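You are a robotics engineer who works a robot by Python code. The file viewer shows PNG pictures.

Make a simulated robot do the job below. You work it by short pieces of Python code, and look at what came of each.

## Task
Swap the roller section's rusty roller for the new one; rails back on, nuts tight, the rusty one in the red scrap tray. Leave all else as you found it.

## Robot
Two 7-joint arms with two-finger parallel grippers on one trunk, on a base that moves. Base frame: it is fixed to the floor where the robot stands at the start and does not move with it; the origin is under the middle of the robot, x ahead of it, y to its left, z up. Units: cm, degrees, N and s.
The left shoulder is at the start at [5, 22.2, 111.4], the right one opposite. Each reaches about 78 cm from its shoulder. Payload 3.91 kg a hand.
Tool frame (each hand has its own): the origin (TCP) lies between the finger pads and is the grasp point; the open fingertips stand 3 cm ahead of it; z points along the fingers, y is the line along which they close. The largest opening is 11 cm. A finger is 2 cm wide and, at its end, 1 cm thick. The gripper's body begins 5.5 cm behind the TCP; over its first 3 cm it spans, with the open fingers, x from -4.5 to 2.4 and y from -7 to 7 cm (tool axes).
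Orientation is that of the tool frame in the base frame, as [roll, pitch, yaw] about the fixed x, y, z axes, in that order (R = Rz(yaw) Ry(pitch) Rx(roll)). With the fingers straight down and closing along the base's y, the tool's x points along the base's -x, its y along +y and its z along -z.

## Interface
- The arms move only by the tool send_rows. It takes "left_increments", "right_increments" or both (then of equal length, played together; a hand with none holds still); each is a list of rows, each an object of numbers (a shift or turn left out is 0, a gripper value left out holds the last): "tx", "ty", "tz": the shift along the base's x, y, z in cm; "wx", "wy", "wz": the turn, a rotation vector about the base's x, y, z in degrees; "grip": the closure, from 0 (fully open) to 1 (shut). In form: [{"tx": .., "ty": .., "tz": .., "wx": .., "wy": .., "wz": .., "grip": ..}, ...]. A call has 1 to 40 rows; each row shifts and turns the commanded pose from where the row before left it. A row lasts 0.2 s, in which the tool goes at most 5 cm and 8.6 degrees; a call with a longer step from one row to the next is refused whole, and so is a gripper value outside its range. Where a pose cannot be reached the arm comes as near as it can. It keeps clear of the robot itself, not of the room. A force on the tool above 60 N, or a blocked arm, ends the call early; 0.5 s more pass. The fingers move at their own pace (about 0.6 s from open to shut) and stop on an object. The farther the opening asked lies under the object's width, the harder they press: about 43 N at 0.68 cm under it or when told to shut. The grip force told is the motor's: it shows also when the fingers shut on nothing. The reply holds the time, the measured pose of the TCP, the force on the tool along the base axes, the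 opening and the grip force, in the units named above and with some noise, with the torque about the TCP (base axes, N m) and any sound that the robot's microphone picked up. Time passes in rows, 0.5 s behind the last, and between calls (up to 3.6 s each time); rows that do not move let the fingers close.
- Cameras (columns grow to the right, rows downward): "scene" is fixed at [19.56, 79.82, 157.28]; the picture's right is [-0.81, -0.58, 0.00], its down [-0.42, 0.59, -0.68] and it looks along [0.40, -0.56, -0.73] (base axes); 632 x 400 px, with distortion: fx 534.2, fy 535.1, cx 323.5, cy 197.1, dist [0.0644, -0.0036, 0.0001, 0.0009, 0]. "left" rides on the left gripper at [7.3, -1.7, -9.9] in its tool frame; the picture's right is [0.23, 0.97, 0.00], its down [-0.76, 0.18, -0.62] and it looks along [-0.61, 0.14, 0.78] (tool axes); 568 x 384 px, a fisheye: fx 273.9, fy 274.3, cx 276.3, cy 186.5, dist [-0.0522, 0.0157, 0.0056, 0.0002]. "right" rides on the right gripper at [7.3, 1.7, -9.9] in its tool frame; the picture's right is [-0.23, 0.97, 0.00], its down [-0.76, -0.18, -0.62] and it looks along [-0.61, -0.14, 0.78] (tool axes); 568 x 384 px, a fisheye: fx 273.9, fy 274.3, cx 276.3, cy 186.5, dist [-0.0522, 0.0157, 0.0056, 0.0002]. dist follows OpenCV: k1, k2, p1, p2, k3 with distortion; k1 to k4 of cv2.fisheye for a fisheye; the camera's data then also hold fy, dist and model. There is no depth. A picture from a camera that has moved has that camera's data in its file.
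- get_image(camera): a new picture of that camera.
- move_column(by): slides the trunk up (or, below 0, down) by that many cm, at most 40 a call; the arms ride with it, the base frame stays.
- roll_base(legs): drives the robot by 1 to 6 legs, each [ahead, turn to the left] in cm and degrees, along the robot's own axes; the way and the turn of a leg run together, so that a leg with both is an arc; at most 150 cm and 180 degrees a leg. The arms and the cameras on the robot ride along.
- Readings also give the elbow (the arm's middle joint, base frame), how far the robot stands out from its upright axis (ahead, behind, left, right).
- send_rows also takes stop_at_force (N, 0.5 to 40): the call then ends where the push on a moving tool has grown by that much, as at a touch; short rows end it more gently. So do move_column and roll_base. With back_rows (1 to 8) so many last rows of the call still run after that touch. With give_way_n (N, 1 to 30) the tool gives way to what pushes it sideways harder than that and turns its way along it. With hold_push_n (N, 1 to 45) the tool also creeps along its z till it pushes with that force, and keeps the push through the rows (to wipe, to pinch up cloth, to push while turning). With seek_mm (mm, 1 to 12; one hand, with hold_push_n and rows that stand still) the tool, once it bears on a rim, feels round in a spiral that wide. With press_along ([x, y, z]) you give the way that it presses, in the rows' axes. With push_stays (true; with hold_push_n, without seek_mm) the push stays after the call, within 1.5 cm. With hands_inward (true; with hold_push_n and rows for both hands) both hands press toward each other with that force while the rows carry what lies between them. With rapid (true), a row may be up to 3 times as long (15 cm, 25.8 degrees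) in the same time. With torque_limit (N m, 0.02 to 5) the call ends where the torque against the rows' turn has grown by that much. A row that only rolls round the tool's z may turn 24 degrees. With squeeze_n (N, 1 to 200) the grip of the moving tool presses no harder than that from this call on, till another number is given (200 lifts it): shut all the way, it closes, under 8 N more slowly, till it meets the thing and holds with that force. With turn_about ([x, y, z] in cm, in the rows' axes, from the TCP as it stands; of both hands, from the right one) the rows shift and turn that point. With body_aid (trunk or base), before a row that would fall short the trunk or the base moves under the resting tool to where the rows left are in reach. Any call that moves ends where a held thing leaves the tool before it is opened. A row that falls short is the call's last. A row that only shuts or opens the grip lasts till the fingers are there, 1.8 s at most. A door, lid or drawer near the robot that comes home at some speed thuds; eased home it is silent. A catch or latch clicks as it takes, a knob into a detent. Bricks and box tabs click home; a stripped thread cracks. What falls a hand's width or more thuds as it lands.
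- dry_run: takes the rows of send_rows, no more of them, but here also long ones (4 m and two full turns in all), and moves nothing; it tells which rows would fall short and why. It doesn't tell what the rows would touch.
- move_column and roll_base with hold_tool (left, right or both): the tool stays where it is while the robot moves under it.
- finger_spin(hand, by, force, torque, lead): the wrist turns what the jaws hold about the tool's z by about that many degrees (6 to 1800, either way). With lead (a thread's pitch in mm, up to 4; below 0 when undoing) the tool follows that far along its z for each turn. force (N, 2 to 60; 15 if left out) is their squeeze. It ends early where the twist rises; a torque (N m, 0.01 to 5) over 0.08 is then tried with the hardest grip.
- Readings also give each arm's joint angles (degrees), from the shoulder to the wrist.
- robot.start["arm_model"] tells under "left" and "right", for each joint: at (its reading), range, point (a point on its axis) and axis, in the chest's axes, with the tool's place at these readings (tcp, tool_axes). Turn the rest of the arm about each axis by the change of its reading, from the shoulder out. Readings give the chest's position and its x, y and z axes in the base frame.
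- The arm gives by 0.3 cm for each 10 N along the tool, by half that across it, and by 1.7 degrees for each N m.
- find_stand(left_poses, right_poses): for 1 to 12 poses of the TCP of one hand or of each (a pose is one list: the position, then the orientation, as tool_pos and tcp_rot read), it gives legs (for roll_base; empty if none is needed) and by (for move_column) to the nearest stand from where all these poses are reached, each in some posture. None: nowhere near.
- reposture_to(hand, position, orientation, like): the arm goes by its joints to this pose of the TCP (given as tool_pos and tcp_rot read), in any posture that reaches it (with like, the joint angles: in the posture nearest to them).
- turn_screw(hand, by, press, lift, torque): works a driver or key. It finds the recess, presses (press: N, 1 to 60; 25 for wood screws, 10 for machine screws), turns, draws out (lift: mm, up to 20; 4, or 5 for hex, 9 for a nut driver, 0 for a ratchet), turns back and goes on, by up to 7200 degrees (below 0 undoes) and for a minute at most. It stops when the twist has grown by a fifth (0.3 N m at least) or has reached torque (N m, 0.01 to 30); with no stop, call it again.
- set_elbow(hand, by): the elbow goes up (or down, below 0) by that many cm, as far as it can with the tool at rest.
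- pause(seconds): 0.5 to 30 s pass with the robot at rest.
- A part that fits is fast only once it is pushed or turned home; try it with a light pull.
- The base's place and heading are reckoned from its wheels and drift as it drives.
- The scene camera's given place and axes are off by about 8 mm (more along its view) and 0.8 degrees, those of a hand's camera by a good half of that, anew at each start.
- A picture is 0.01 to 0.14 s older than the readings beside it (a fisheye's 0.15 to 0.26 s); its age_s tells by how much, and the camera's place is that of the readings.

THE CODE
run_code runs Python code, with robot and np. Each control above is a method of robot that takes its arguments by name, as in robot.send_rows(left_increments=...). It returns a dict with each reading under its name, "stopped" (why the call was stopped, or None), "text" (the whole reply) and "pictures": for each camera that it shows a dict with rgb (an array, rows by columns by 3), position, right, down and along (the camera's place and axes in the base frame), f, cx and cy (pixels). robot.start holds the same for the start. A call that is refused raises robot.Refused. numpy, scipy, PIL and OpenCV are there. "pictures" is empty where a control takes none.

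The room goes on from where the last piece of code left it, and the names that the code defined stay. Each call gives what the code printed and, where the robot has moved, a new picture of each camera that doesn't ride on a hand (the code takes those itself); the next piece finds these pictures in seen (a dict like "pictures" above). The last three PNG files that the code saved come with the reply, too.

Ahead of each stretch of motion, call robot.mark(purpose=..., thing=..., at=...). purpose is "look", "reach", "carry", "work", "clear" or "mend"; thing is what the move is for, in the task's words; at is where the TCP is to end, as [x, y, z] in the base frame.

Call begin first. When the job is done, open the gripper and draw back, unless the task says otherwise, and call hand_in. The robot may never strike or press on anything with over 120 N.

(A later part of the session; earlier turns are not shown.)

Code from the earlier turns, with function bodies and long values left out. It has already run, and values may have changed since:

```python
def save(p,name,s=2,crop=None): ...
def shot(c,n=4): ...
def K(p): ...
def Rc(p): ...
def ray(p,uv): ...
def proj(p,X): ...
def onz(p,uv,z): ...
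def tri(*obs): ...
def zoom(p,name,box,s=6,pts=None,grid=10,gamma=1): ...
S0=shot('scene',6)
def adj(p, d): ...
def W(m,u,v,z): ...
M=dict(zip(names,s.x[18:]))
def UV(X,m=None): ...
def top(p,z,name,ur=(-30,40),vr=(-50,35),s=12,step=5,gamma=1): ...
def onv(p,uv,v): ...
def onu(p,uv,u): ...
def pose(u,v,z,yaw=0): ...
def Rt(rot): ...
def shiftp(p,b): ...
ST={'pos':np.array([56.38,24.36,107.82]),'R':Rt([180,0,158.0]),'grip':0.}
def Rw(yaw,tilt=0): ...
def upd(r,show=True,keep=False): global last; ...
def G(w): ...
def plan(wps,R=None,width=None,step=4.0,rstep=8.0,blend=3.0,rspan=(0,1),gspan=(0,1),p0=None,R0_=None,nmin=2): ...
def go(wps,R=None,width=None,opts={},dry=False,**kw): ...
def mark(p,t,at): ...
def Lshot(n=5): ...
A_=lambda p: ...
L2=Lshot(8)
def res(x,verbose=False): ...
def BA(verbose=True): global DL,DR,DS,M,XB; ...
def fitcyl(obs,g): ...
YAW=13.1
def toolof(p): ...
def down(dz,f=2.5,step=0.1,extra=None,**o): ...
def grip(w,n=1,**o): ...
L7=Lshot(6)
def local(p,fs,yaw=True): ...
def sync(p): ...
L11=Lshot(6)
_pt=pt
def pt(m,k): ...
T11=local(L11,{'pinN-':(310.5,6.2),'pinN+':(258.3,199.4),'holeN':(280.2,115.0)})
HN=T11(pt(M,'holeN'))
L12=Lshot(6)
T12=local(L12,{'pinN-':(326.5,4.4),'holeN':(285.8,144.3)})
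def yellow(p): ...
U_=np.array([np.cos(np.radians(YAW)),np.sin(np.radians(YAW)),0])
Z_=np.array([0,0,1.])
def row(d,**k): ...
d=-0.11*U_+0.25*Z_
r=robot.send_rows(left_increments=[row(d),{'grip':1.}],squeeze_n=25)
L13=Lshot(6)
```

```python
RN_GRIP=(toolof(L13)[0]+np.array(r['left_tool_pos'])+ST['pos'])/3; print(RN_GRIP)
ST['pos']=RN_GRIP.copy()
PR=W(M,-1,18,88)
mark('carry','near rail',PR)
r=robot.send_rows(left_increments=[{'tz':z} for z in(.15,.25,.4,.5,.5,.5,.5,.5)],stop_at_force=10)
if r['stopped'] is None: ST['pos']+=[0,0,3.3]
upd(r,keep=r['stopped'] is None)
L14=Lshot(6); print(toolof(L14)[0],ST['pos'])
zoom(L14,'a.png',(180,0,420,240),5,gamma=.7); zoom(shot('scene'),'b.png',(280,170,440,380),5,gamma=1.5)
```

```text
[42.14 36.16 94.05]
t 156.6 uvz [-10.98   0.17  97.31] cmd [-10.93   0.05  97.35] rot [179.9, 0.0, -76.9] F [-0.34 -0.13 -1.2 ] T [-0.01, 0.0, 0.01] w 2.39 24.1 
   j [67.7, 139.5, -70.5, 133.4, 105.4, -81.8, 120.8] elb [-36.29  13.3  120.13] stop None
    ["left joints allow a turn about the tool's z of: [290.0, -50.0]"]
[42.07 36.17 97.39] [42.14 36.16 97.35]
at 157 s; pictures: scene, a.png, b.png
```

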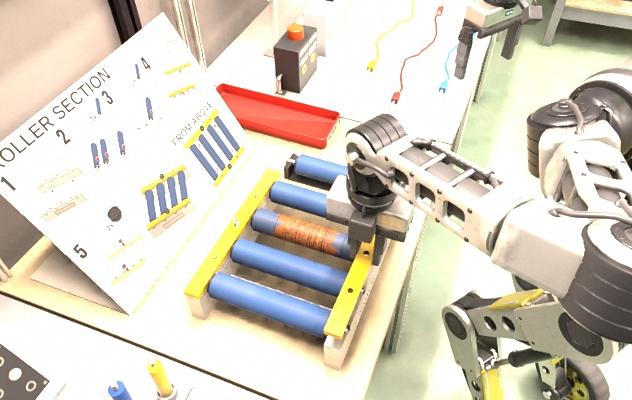

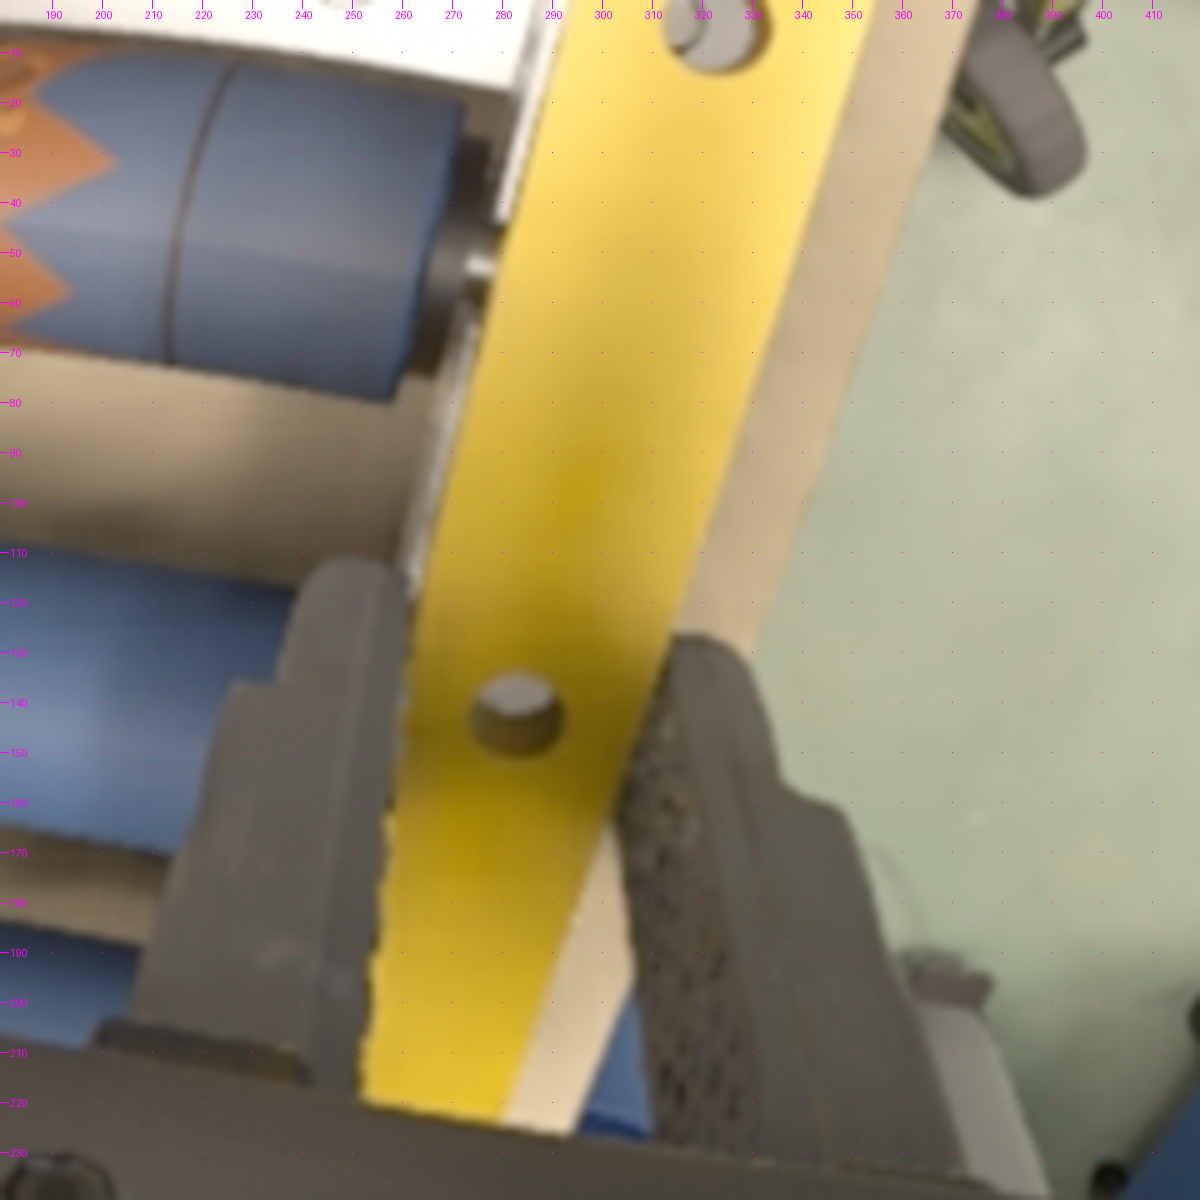

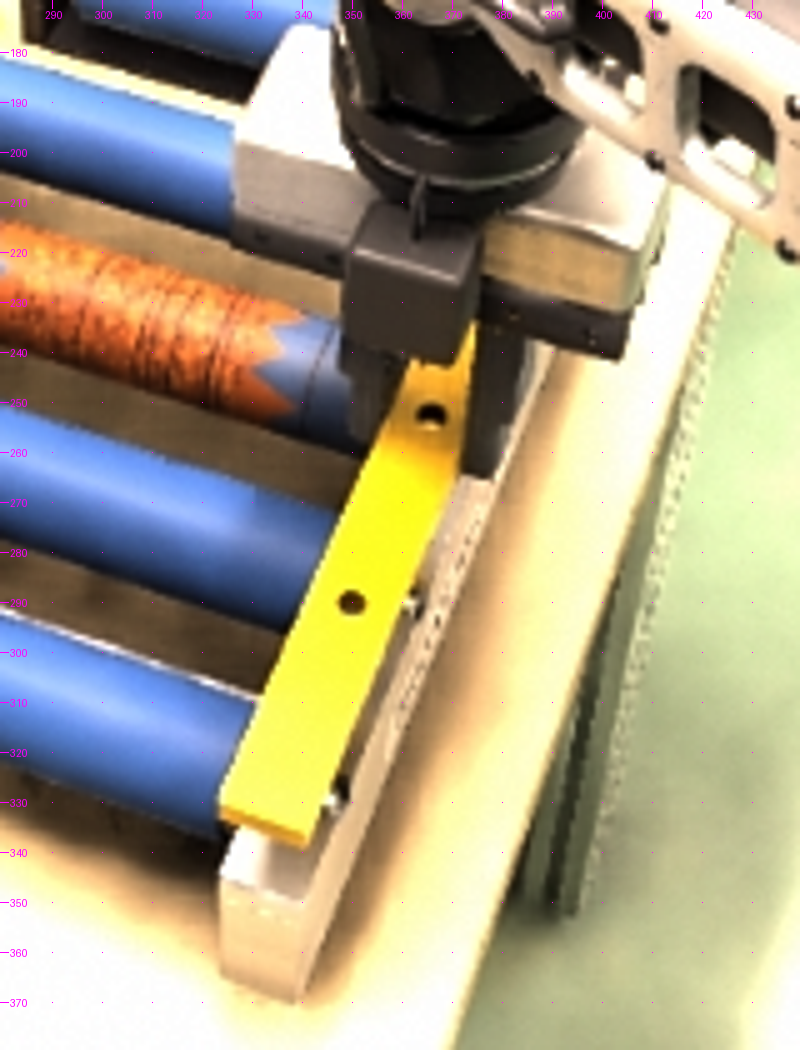

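```python
print('neighbour tool top',UV(tri((adj(S0,DS),(155,363)),(A_(L2),(532,164)))[0]),'bench edge',UV(onz(A_(L7),(486.5,30),84.8)))
PR=W(M,-0.5,17.9,88.8); p=ST['pos']
wps=[p+[0,0,1.5],PR+[0,0,10.5],PR]
rows=plan(wps,Rw(0),rspan=(.02,.66)); t=robot.dry_run(left_increments=rows)['text']; print(len(rows),t)
assert 'every row' in t
r=go(wps,Rw(0),rspan=(.02,.66))
r=down(1.3,3)
L15=Lshot(6); print(toolof(L15)[0]); save(L15,'a.png',2)
```

```text
neighbour tool top [ 8.36 25.93 94.46] bench edge [-16.55  20.53  84.8 ]
20 every row is in reach
t 160.8 uvz [-0.5  18.   88.77] cmd [-0.5 17.9 88.8] rot [-179.9, 0.0, -166.9] F [-0.98 -0.69 -1.7 ] T [-0.04, 0.02, -0.01] w 2.39 24.4 
   j [77.8, 121.9, -93.5, 84.3, 98.1, -76.8, -3.6] elb [-28.53  14.29 114.13] stop None
    ["left joints allow a turn about the tool's z of: [160.0, -180.0]"]
t 163.3 uvz [-0.49 18.1  88.07] cmd [-0.49 18.1  88.07] rot [-180.0, 0.0, -166.9] F [0.24 0.15 0.1 ] T [0.04, 0.03, -0.02] w 2.39 24.3 
   j [77.9, 121.5, -94.9, 84.0, 98.2, -75.5, -3.7] elb [-28.26  14.42 114.31] stop stopped in row 10 (left hand): the force on the tool changed by as much as was asked; the commanded pose now lies on the row's line, as far along as the tool got
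    ["left joints allow a turn about the tool's z of: [160.0, -180.0]", "stopped in row 10 (left hand): the force on the tool changed by as much as was asked; the commanded pose now lies on the row's line, as far along as the tool got"]
[48.07 55.89 88.12]
at 163 s; pictures: scene, a.png
```

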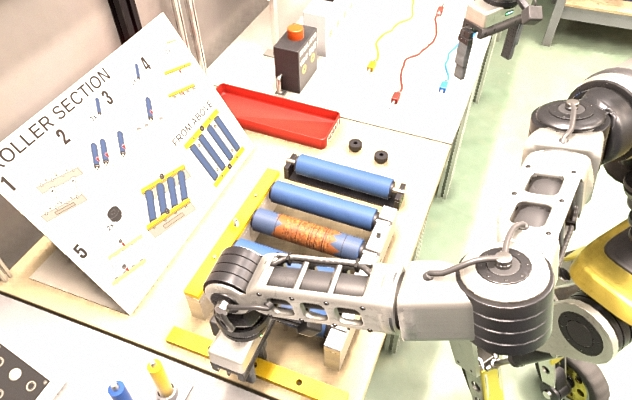

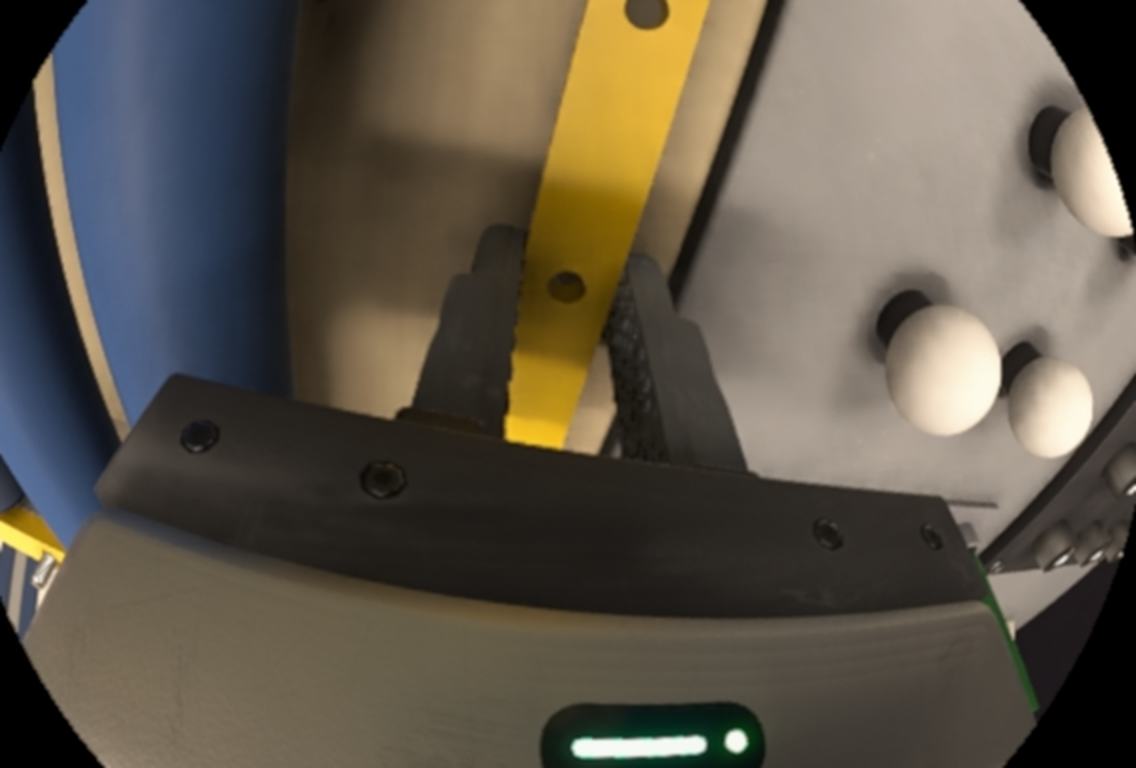

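```python
def here(p,r=None):
    r=r or last; return (toolof(p)[0]+np.array(r['left_tool_pos']))/2
RN_SET=here(L15); ST['pos']=RN_SET.copy(); ST['R']=Rw(0)
mark('clear','near rail',ST['pos']+[0,0,10])
grip(3.7); L16=Lshot(4)
RF=pt(M,'holeF')
mark('reach','far rail',RF+[0,0,2.4])
wps=[ST['pos']+[0,0,12],RF+[0,0,9],RF+[0,0,5.7]]
r=go(wps,Rw(90),rspan=(.27,.97))
L17=Lshot(6); print(toolof(L17)[0],ST['pos'])
zoom(L17,'a.png',(180,0,420,240),5,pts=proj(A_(L17),[pt(M,k) for k in ['pinF-','pinF+','holeF']]),gamma=.7)
zoom(L16,'b.png',(180,0,420,240),3,pts=[(283,142.7),(323.3,3.8)],gamma=.7)
```

```text
t 163.8 uvz [-0.49 18.1  88.07] cmd [-0.58 18.01 88.1 ] rot [-180.0, 0.0, -166.9] F [-0.23 -0.97  0.5 ] T [-0.01, -0.01, 0.01] w 3.7 0.0 
   j [77.9, 121.5, -95.0, 84.0, 98.2, -75.5, -3.6] elb [-28.26  14.42 114.31] stop None
    ["left joints allow a turn about the tool's z of: [160.0, -180.0]"]
t 167.7 uvz [11.1   0.01 97.34] cmd [11.01 -0.   97.38] rot [-179.8, 0.2, -77.0] F [-0.12 -0.07 -0.1 ] T [0.0, 0.0, -0.03] w 3.7 0.1 
   j [60.5, 96.2, -54.4, 83.8, 92.1, -96.6, 113.7] elb [-16.1    9.56 112.65] stop None
    ["left joints allow a turn about the tool's z of: [280.0, -50.0]"]
[63.49 41.   97.41] [63.53 41.09 97.38]
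at 168 s; pictures: scene, a.png, b.png
```

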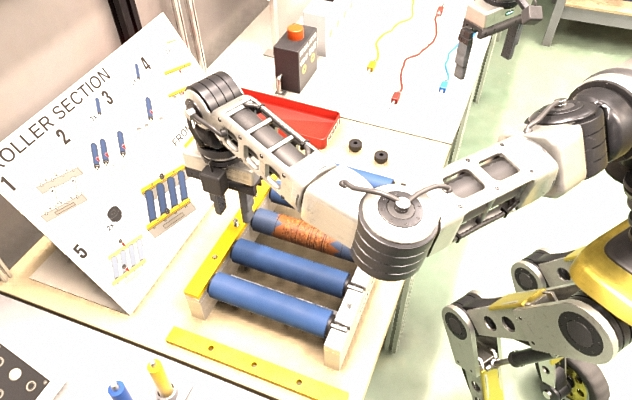

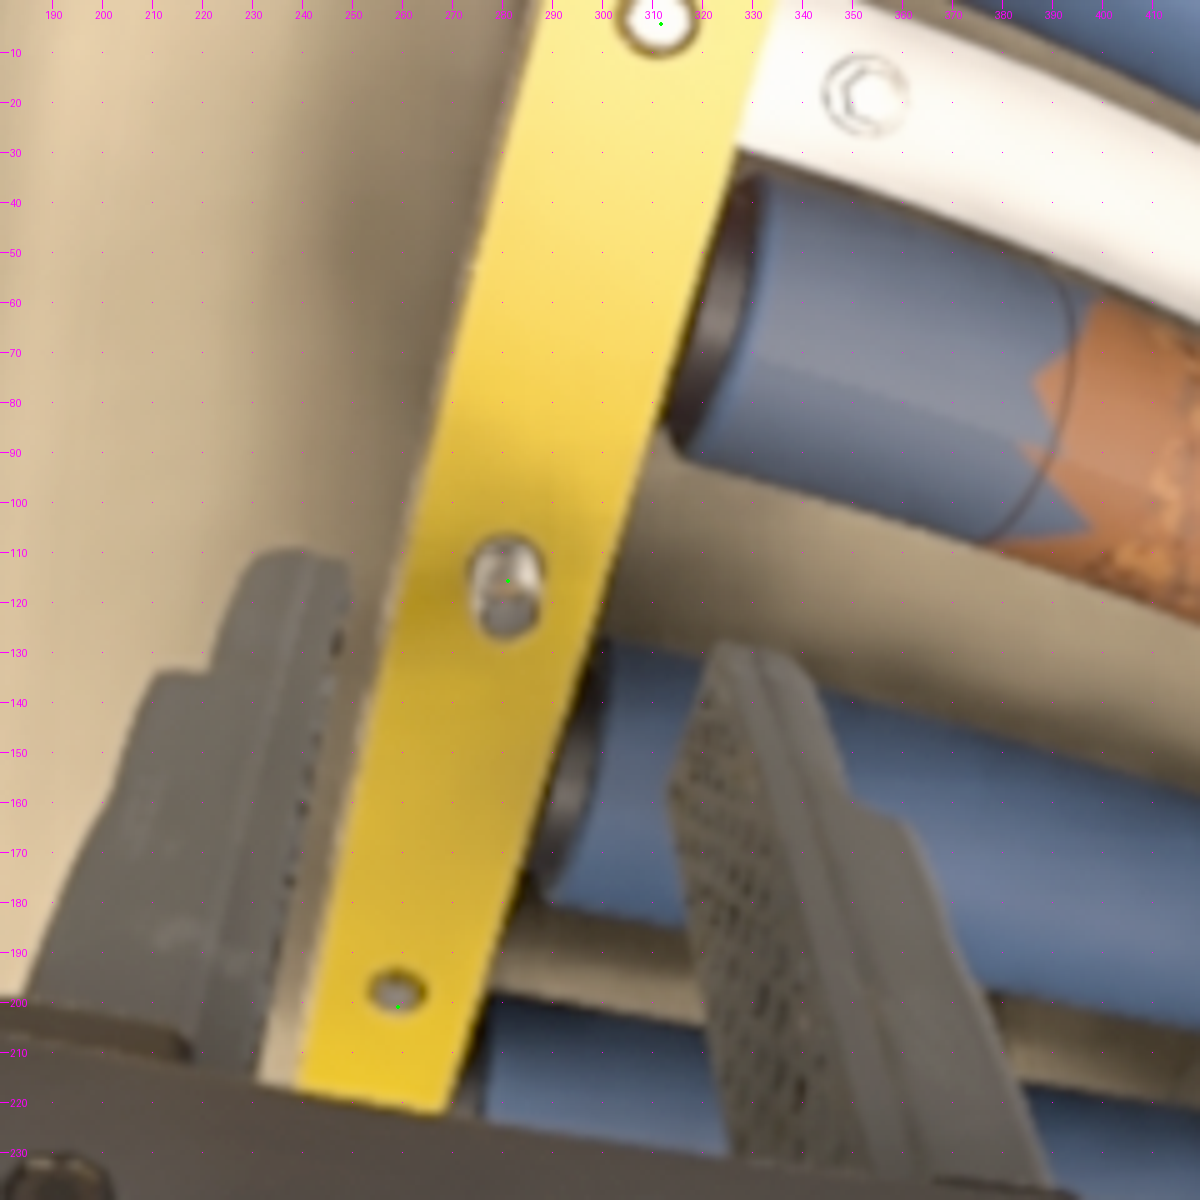

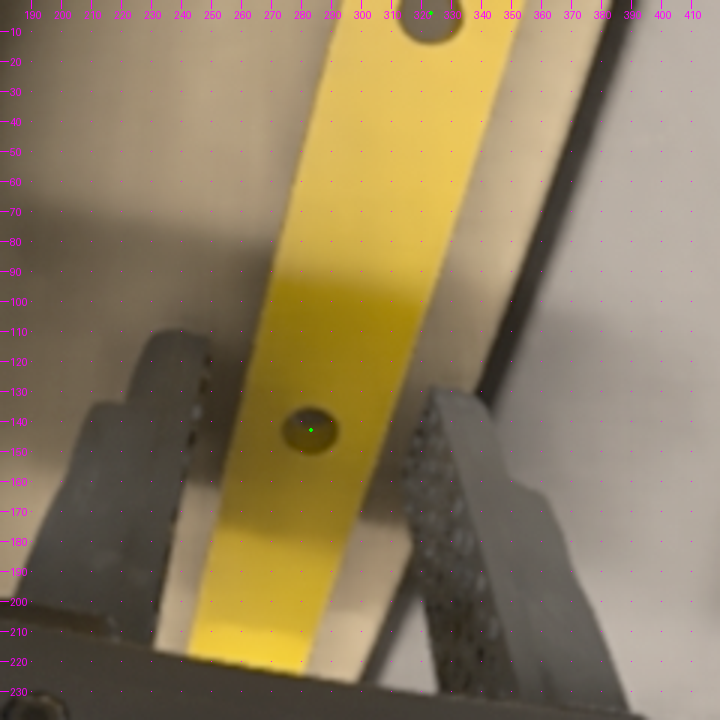

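```python
T17=local(L17,{'pinF-':(311.3,2.8),'pinF+':(259,197.8),'holeF':(280.7,113.0)})
tg=T17(pt(M,'holeF'))+(RN_GRIP-HN); print(tg,UV(tg))
ST['pos']=toolof(L17)[0]
rows=plan([tg],Rw(90),step=1.2)+[{},{'grip':1.}]
r=robot.send_rows(left_increments=rows,squeeze_n=25); ST['pos']=tg; upd(r,keep=True)
L18=Lshot(6); print(toolof(L18)[0],ST['pos'])
zoom(L18,'a.png',(180,0,420,240),5,pts=[(283,142.7),(323.3,3.8)],gamma=.7)
```

```text
local [ 0.05 -0.08 -0.23 -0.08] res [-0.1 -0.  -0.1  0.1  0.2 -0. ]
[63.53 41.05 94.13] [11.01 -0.04 94.13]
t 169.9 uvz [11.13  0.05 94.01] cmd [11.01 -0.04 94.13] rot [-179.9, 0.1, -77.2] F [ 0.4 -0.5 -0.4] T [0.01, -0.02, -0.03] w 2.42 25.9 
   j [57.7, 96.8, -58.5, 84.4, 93.5, -89.7, 113.6] elb [-16.23   9.8  113.11] stop None
    ["left joints allow a turn about the tool's z of: [280.0, -50.0]"]
[63.54 41.04 94.03] [63.53 41.05 94.13]
at 170 s; pictures: scene, a.png
```

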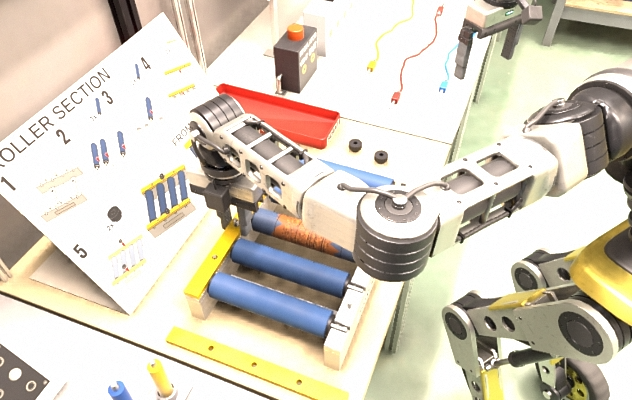

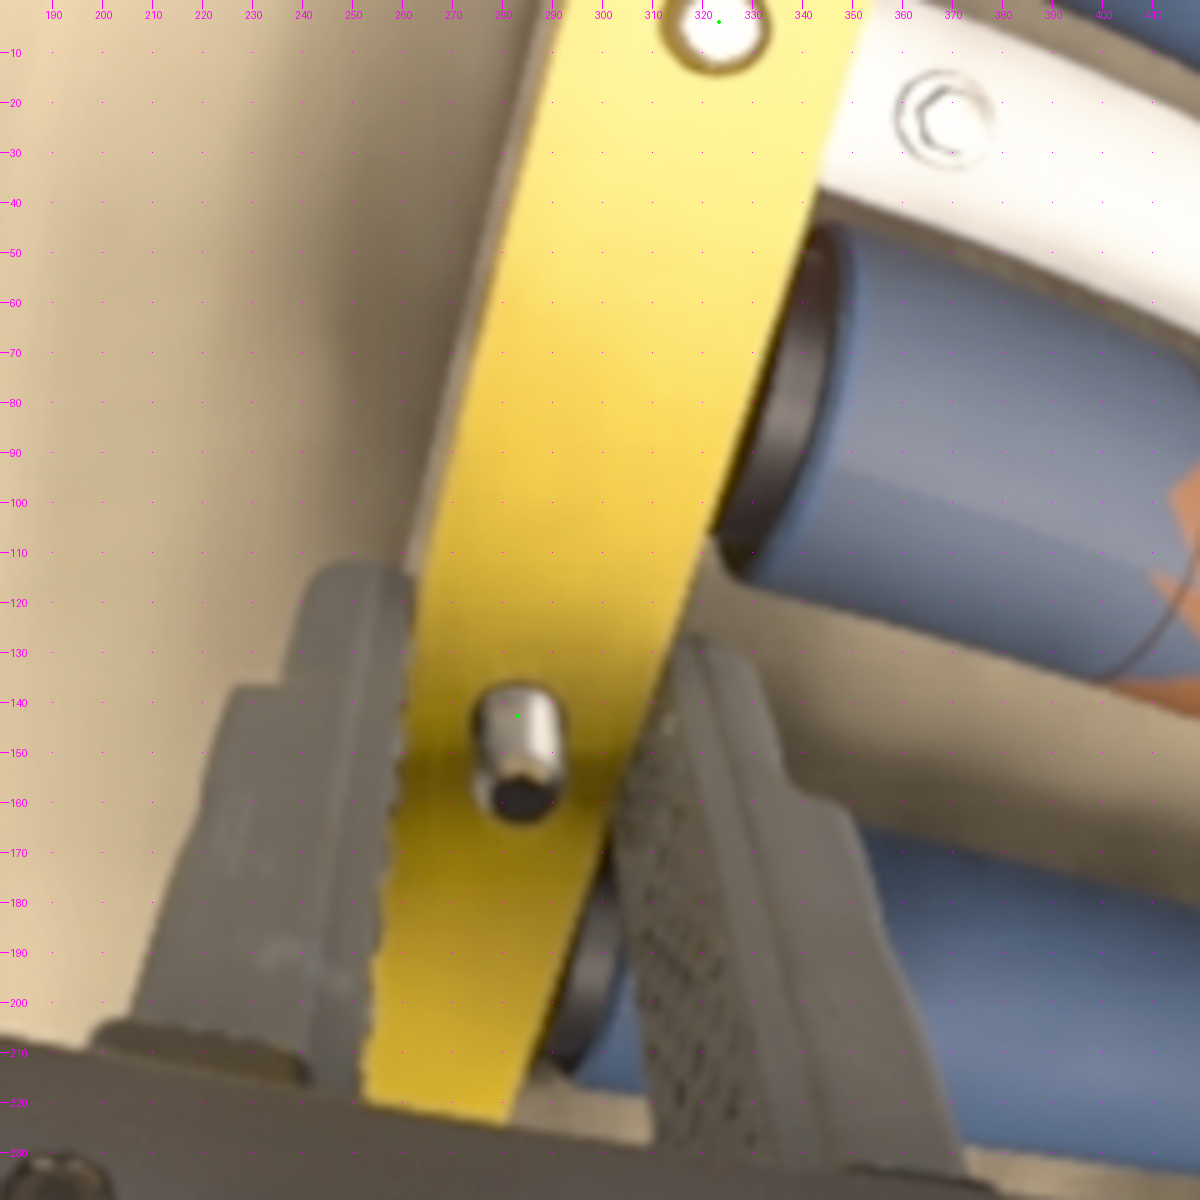

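```python
RF_GRIP=here(L18); ST['pos']=RF_GRIP.copy(); print('card',UV(onz(A_(L2),(75,125),84.8)),UV(onz(A_(L2),(399,186),84.8)))
PR=W(M,16.7,3.5,88.75)
mark('carry','far rail',PR-[0,0,.7])
r=robot.send_rows(left_increments=[{'tz':z} for z in(.15,.25,.4,.5,.5,.5,.5,.5)],stop_at_force=10)
if r['stopped'] is None: ST['pos']+=[0,0,3.3]
upd(r,keep=r['stopped'] is None)
L19=Lshot(6); zoom(L19,'a.png',(180,0,420,240),3,pts=[(283,142.7),(323.3,3.8)],gamma=.7)
assert r['stopped'] is None and r['left_grip_width']>2.2
r=go([np.r_[PR[:2],98],PR],step=2.5,blend=2)
r=down(1.3,3)
L20=Lshot(6); print(toolof(L20)[0]); save(L20,'b.png',2)
```

```text
card [ 21.13 -24.7   84.8 ] [21.2  17.98 84.8 ]
t 172.0 uvz [11.19  0.11 97.41] cmd [11.07  0.   97.32] rot [-179.9, 0.2, -77.2] F [ 0.6  -0.96 -2.1 ] T [0.01, -0.03, -0.03] w 2.42 25.9 
   j [59.9, 96.1, -53.6, 83.4, 92.1, -96.7, 113.3] elb [-16.12   9.78 112.92] stop None
    ["left joints allow a turn about the tool's z of: [280.0, -50.0]"]
t 174.1 uvz [16.81  3.57 88.61] cmd [16.7   3.5  88.75] rot [180.0, 0.3, -77.2] F [ 0.41  0.01 -0.9 ] T [-0.04, 0.01, 0.01] w 2.42 25.9 
   j [51.6, 84.2, -53.1, 59.9, 87.4, -87.0, 99.5] elb [-11.67   6.32 109.36] stop None
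    ["left joints allow a turn about the tool's z of: [270.0, -70.0]"]
t 176.7 uvz [16.75  3.63 88.12] cmd [16.75  3.63 88.12] rot [-179.9, 0.3, -77.2] F [-0.91  0.52  0.2 ] T [-0.04, -0.04, -0.03] w 2.42 25.7 
   j [50.7, 84.0, -53.5, 59.8, 87.9, -85.9, 99.5] elb [-12.28   6.4  109.1 ] stop stopped in row 10 (left hand): the force on the tool changed by as much as was asked; the commanded pose now lies on the row's line, as far along as the tool got
    ["left joints allow a turn about the tool's z of: [270.0, -70.0]", "stopped in row 10 (left hand): the force on the tool changed by as much as was asked; the commanded pose now lies on the row's line, as far along as the tool got"]
[68.38 45.76 88.06]
at 177 s; pictures: scene, a.png, b.png
```

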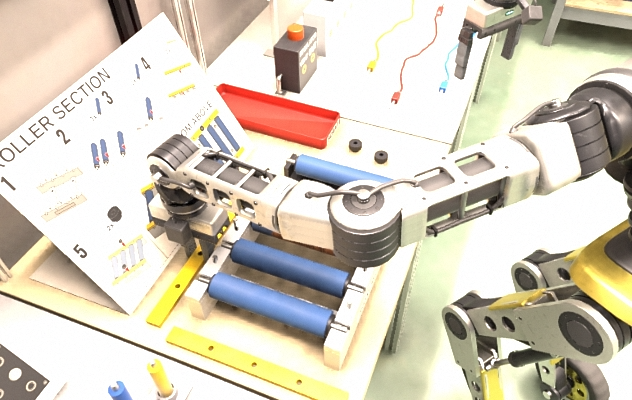

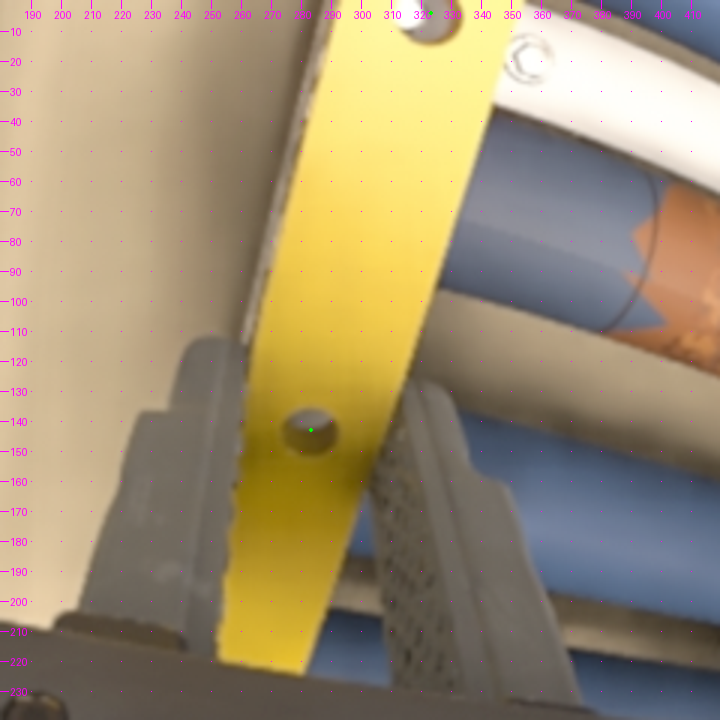

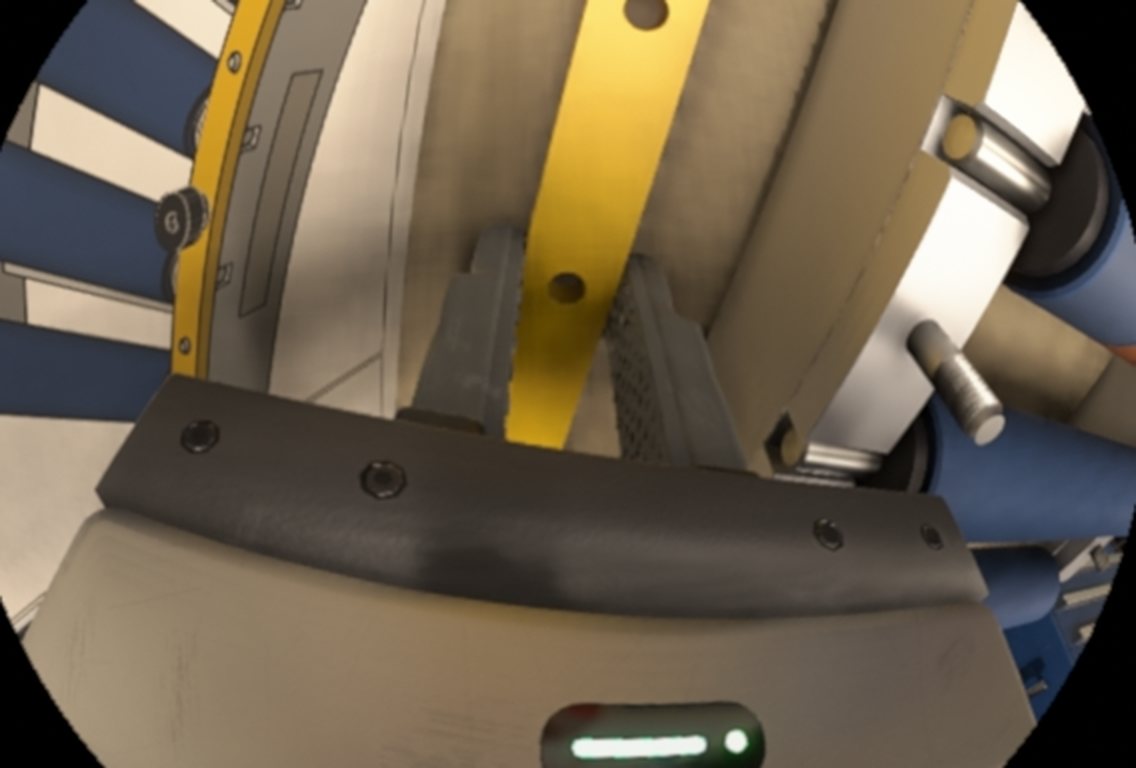

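```python
RF_SET=here(L20); ST['pos']=RF_SET.copy(); ST['R']=Rw(89.8)
mark('clear','far rail',ST['pos']+[0,0,10])
grip(3.7); L21=Lshot(4)
RO=W(M,0,-3.52,0)
mark('reach','rusty roller',RO+[0,0,92])
wps=[ST['pos']+[0,0,13],RO+[0,0,101],RO+[0,0,98]]
r=go(wps,Rw(0),5.8,rspan=(.3,.97),gspan=(.4,1))
L22=Lshot(6); print(toolof(L22)[0],ST['pos'])
zoom(L22,'a.png',(100,0,460,250),4,pts=proj(A_(L22),[W(M,u,-3.52+dv,90.2) for u in(-6,-3,0,3,6,9.2,12) for dv in(-2,0,2)]),gamma=.8)
R2=shot('right'); S2=shot('scene')
tp=[W(M,u,v,87.3) for u in(8,35) for v in(-29,-40)]
zoom(R2,'b.png',(400,110,540,270),6,pts=proj(adj(R2,DR),tp))
for n,uv in dict(a=(484,147),b=(437,183),c=(509,226),d=(477,250)).items(): print(n,UV(onz(adj(R2,DR),uv,87.3)))
print(UV(tri((adj(S0,DS),(324,138.5)),(adj(R2,DR),(484,147)))[0]),UV(tri((adj(S0,DS),(339,112)),(adj(R2,DR),(437,183)))[0]),UV(tri((adj(S0,DS),(221,82.5)),(adj(R2,DR),(477,250)))[0]))
```

```text
t 177.2 uvz [16.75  3.63 88.12] cmd [16.77  3.54 88.09] rot [-179.9, 0.3, -77.2] F [0.67 0.67 0.1 ] T [-0.01, 0.02, 0.01] w 3.63 0.1 
   j [50.7, 84.1, -53.5, 59.9, 87.9, -85.9, 99.5] elb [-12.28   6.4  109.1 ] stop None
    ["left joints allow a turn about the tool's z of: [270.0, -70.0]"]
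t 181.4 uvz [-0.11 -3.56 98.01] cmd [-0.   -3.52 98.  ] rot [-179.8, -0.3, -167.1] F [-0.5  -0.81  0.3 ] T [0.01, -0.01, -0.01] w 5.78 0.0 
   j [64.3, 113.9, -61.7, 114.7, 101.3, -90.1, 38.3] elb [-23.59  12.82 116.43] stop None
    ["left joints allow a turn about the tool's z of: [210.0, -130.0]"]
[53.48 35.15 97.89] [53.6  35.16 98.  ]
a [  8.35 -29.32  87.3 ]
b [  7.69 -38.84  87.3 ]
c [ 35.74 -29.4   87.3 ]
d [ 35.45 -38.8   87.3 ]
[  7.37 -29.51  87.91] [  7.49 -38.86  87.53] [ 35.97 -38.92  87.34]
at 181 s; pictures: scene, a.png, b.png
```

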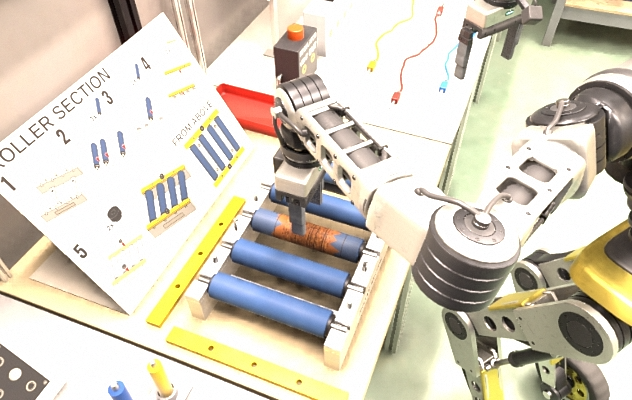

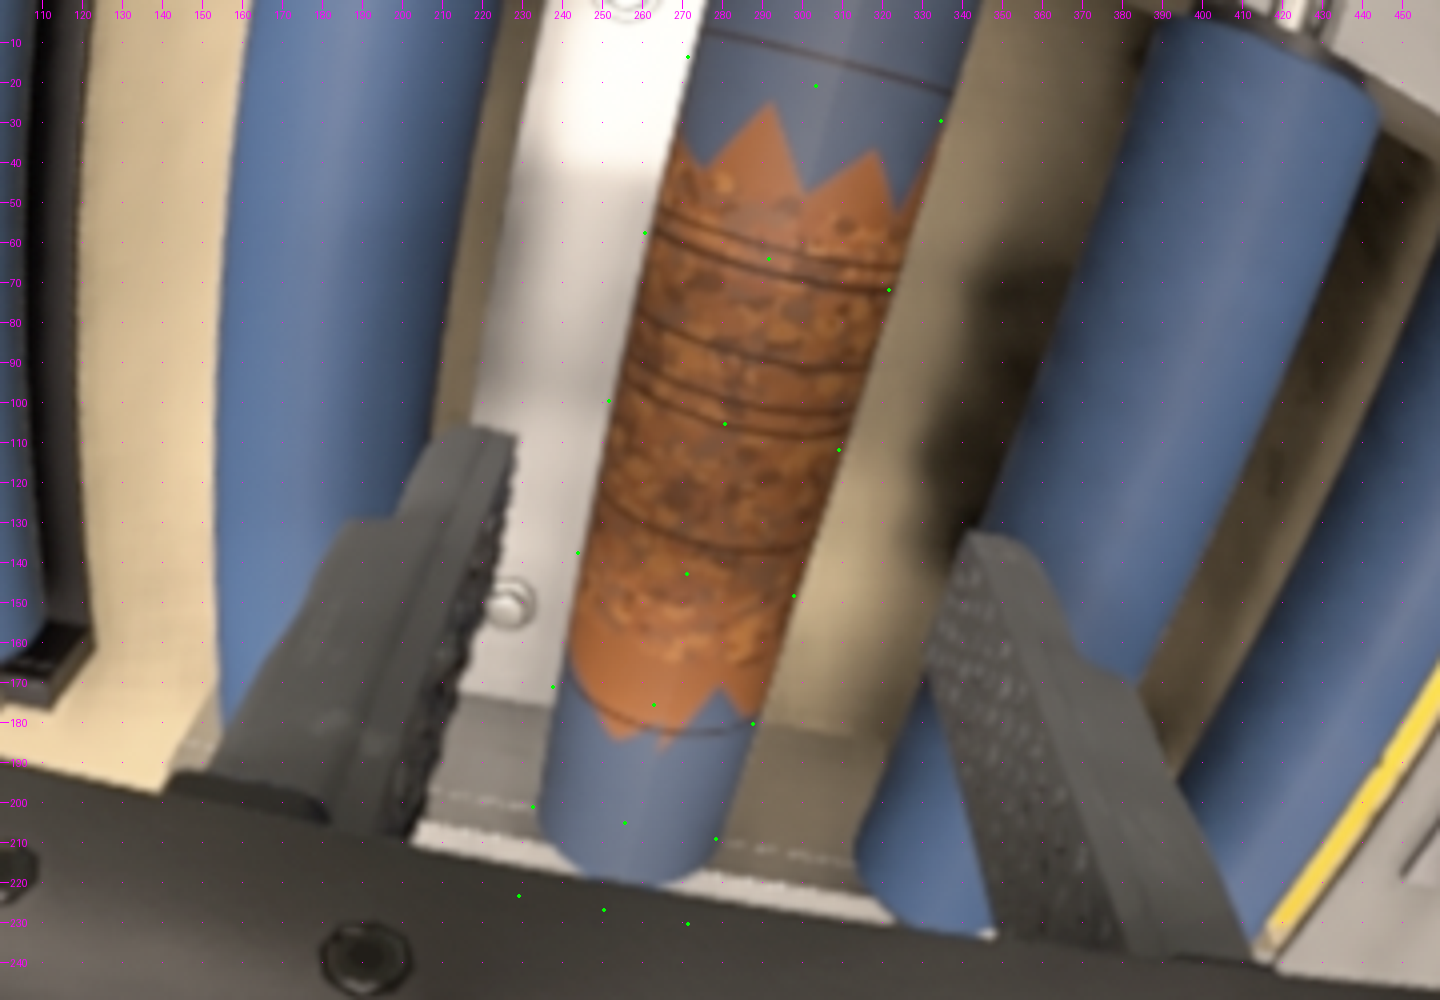

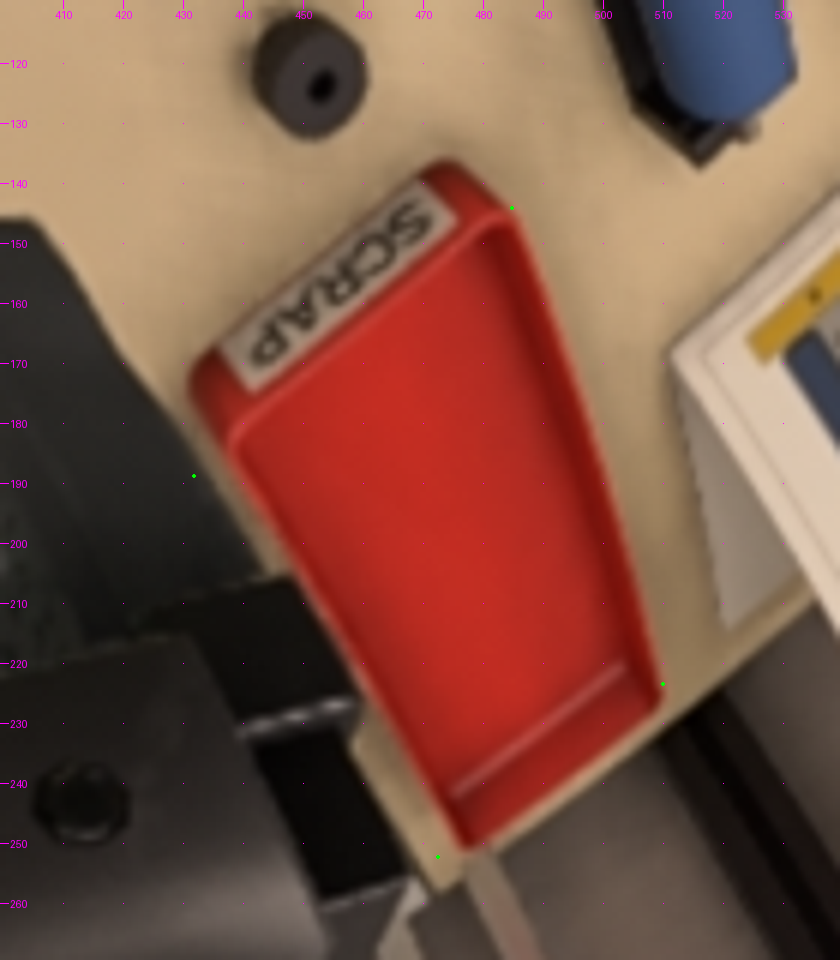

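```python
ST['pos']=toolof(L22)[0]; tg=W(M,0,-3.44,92.0)
rows=plan([tg],step=2)+[{},{'grip':1.}]
r=robot.send_rows(left_increments=rows,squeeze_n=35); ST['pos']=tg; upd(r,keep=True)
L23=Lshot(8); RO_GRIP=here(L23); print(toolof(L23)[0],ST['pos'],UV(RO_GRIP))
zoom(L23,'a.png',(40,0,540,260),3,pts=proj(A_(L23),[W(M,u,-3.44+dv,90.2) for u in(-6,-3,0,3,6,9.2,12) for dv in(-2,0,2)]),gamma=.8)
TR=W(M,21.2,-34.2,89.8)
p=ST['pos']; wps=[p+[0,0,8],W(M,8,-33,100),TR+[0,0,7],TR]
go(wps,dry=True,blend=5)
```

```text
t 183.9 uvz [ 0.03 -3.45 92.07] cmd [ 0.   -3.44 92.  ] rot [-179.8, -0.3, -167.1] F [-0.14 -0.58  0.1 ] T [-0.01, 0.05, -0.02] w 3.95 34.0 
   j [61.2, 113.2, -70.8, 115.5, 97.0, -78.6, 38.5] elb [-23.45  12.71 116.73] stop None
    ["left joints allow a turn about the tool's z of: [210.0, -130.0]"]
[53.71 35.23 92.06] [53.58 35.24 92.  ] [ 0.07 -3.47 92.06]
16 every row is in reach
at 184 s; pictures: scene, a.png
```

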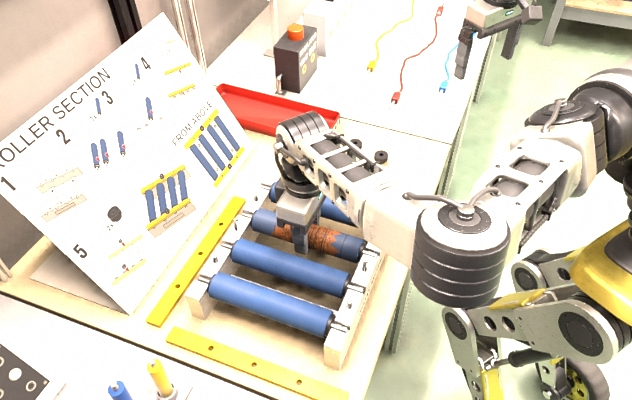

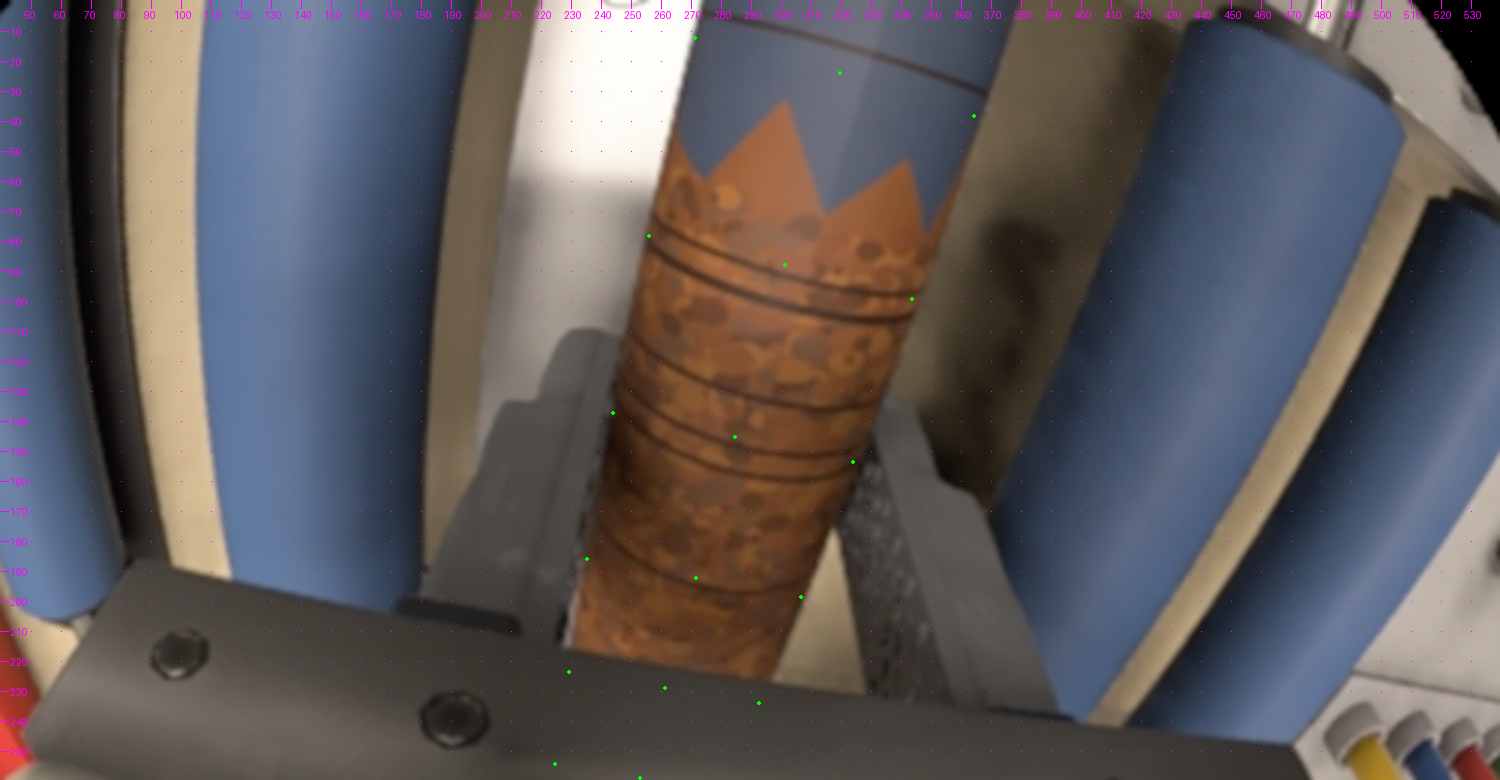

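```python
mark('carry','rusty roller',TR-[0,0,1])
r=robot.send_rows(left_increments=[{'tz':z} for z in(.25,.45,.5,.5,.5)],stop_at_force=14)
if r['stopped'] is None: ST['pos']=ST['pos']+[0,0,2.2]
upd(r,keep=r['stopped'] is None); assert r['stopped'] is None
L24=Lshot(6)
wps=[p+[0,0,8],W(M,8,-33,100),TR+[0,0,8],TR+[0,0,3.2]]
r=go(wps,blend=4)
L25=Lshot(4); save(L25,'a.png',2); zoom(shot('right'),'b.png',(400,110,568,290),5); zoom(shot('scene'),'c.png',(190,20,420,180),5)
```

```text
t 185.3 uvz [-0.12 -3.36 94.35] cmd [ 0.   -3.44 94.2 ] rot [-179.8, -0.3, -167.1] F [ 0.04  0.61 -4.7 ] T [0.01, -0.03, 0.02] w 3.95 33.8 
   j [64.3, 113.5, -68.8, 115.3, 98.2, -83.5, 38.3] elb [-23.66  12.77 116.46] stop None
    ["left joints allow a turn about the tool's z of: [210.0, -130.0]"]
t 188.8 uvz [ 21.22 -34.09  92.98] cmd [ 21.2 -34.2  93. ] rot [-179.8, -0.3, -167.1] F [ 0.64 -0.35 -3.9 ] T [0.0, -0.03, 0.0] w 3.95 33.8 
   j [85.9, 32.6, -73.7, 35.6, 76.6, -95.5, 37.0] elb [ -2.94 -18.43 109.78] stop None
    ["left joints allow a turn about the tool's z of: [210.0, -130.0]"]
at 189 s; pictures: scene, a.png, b.png, c.png
```

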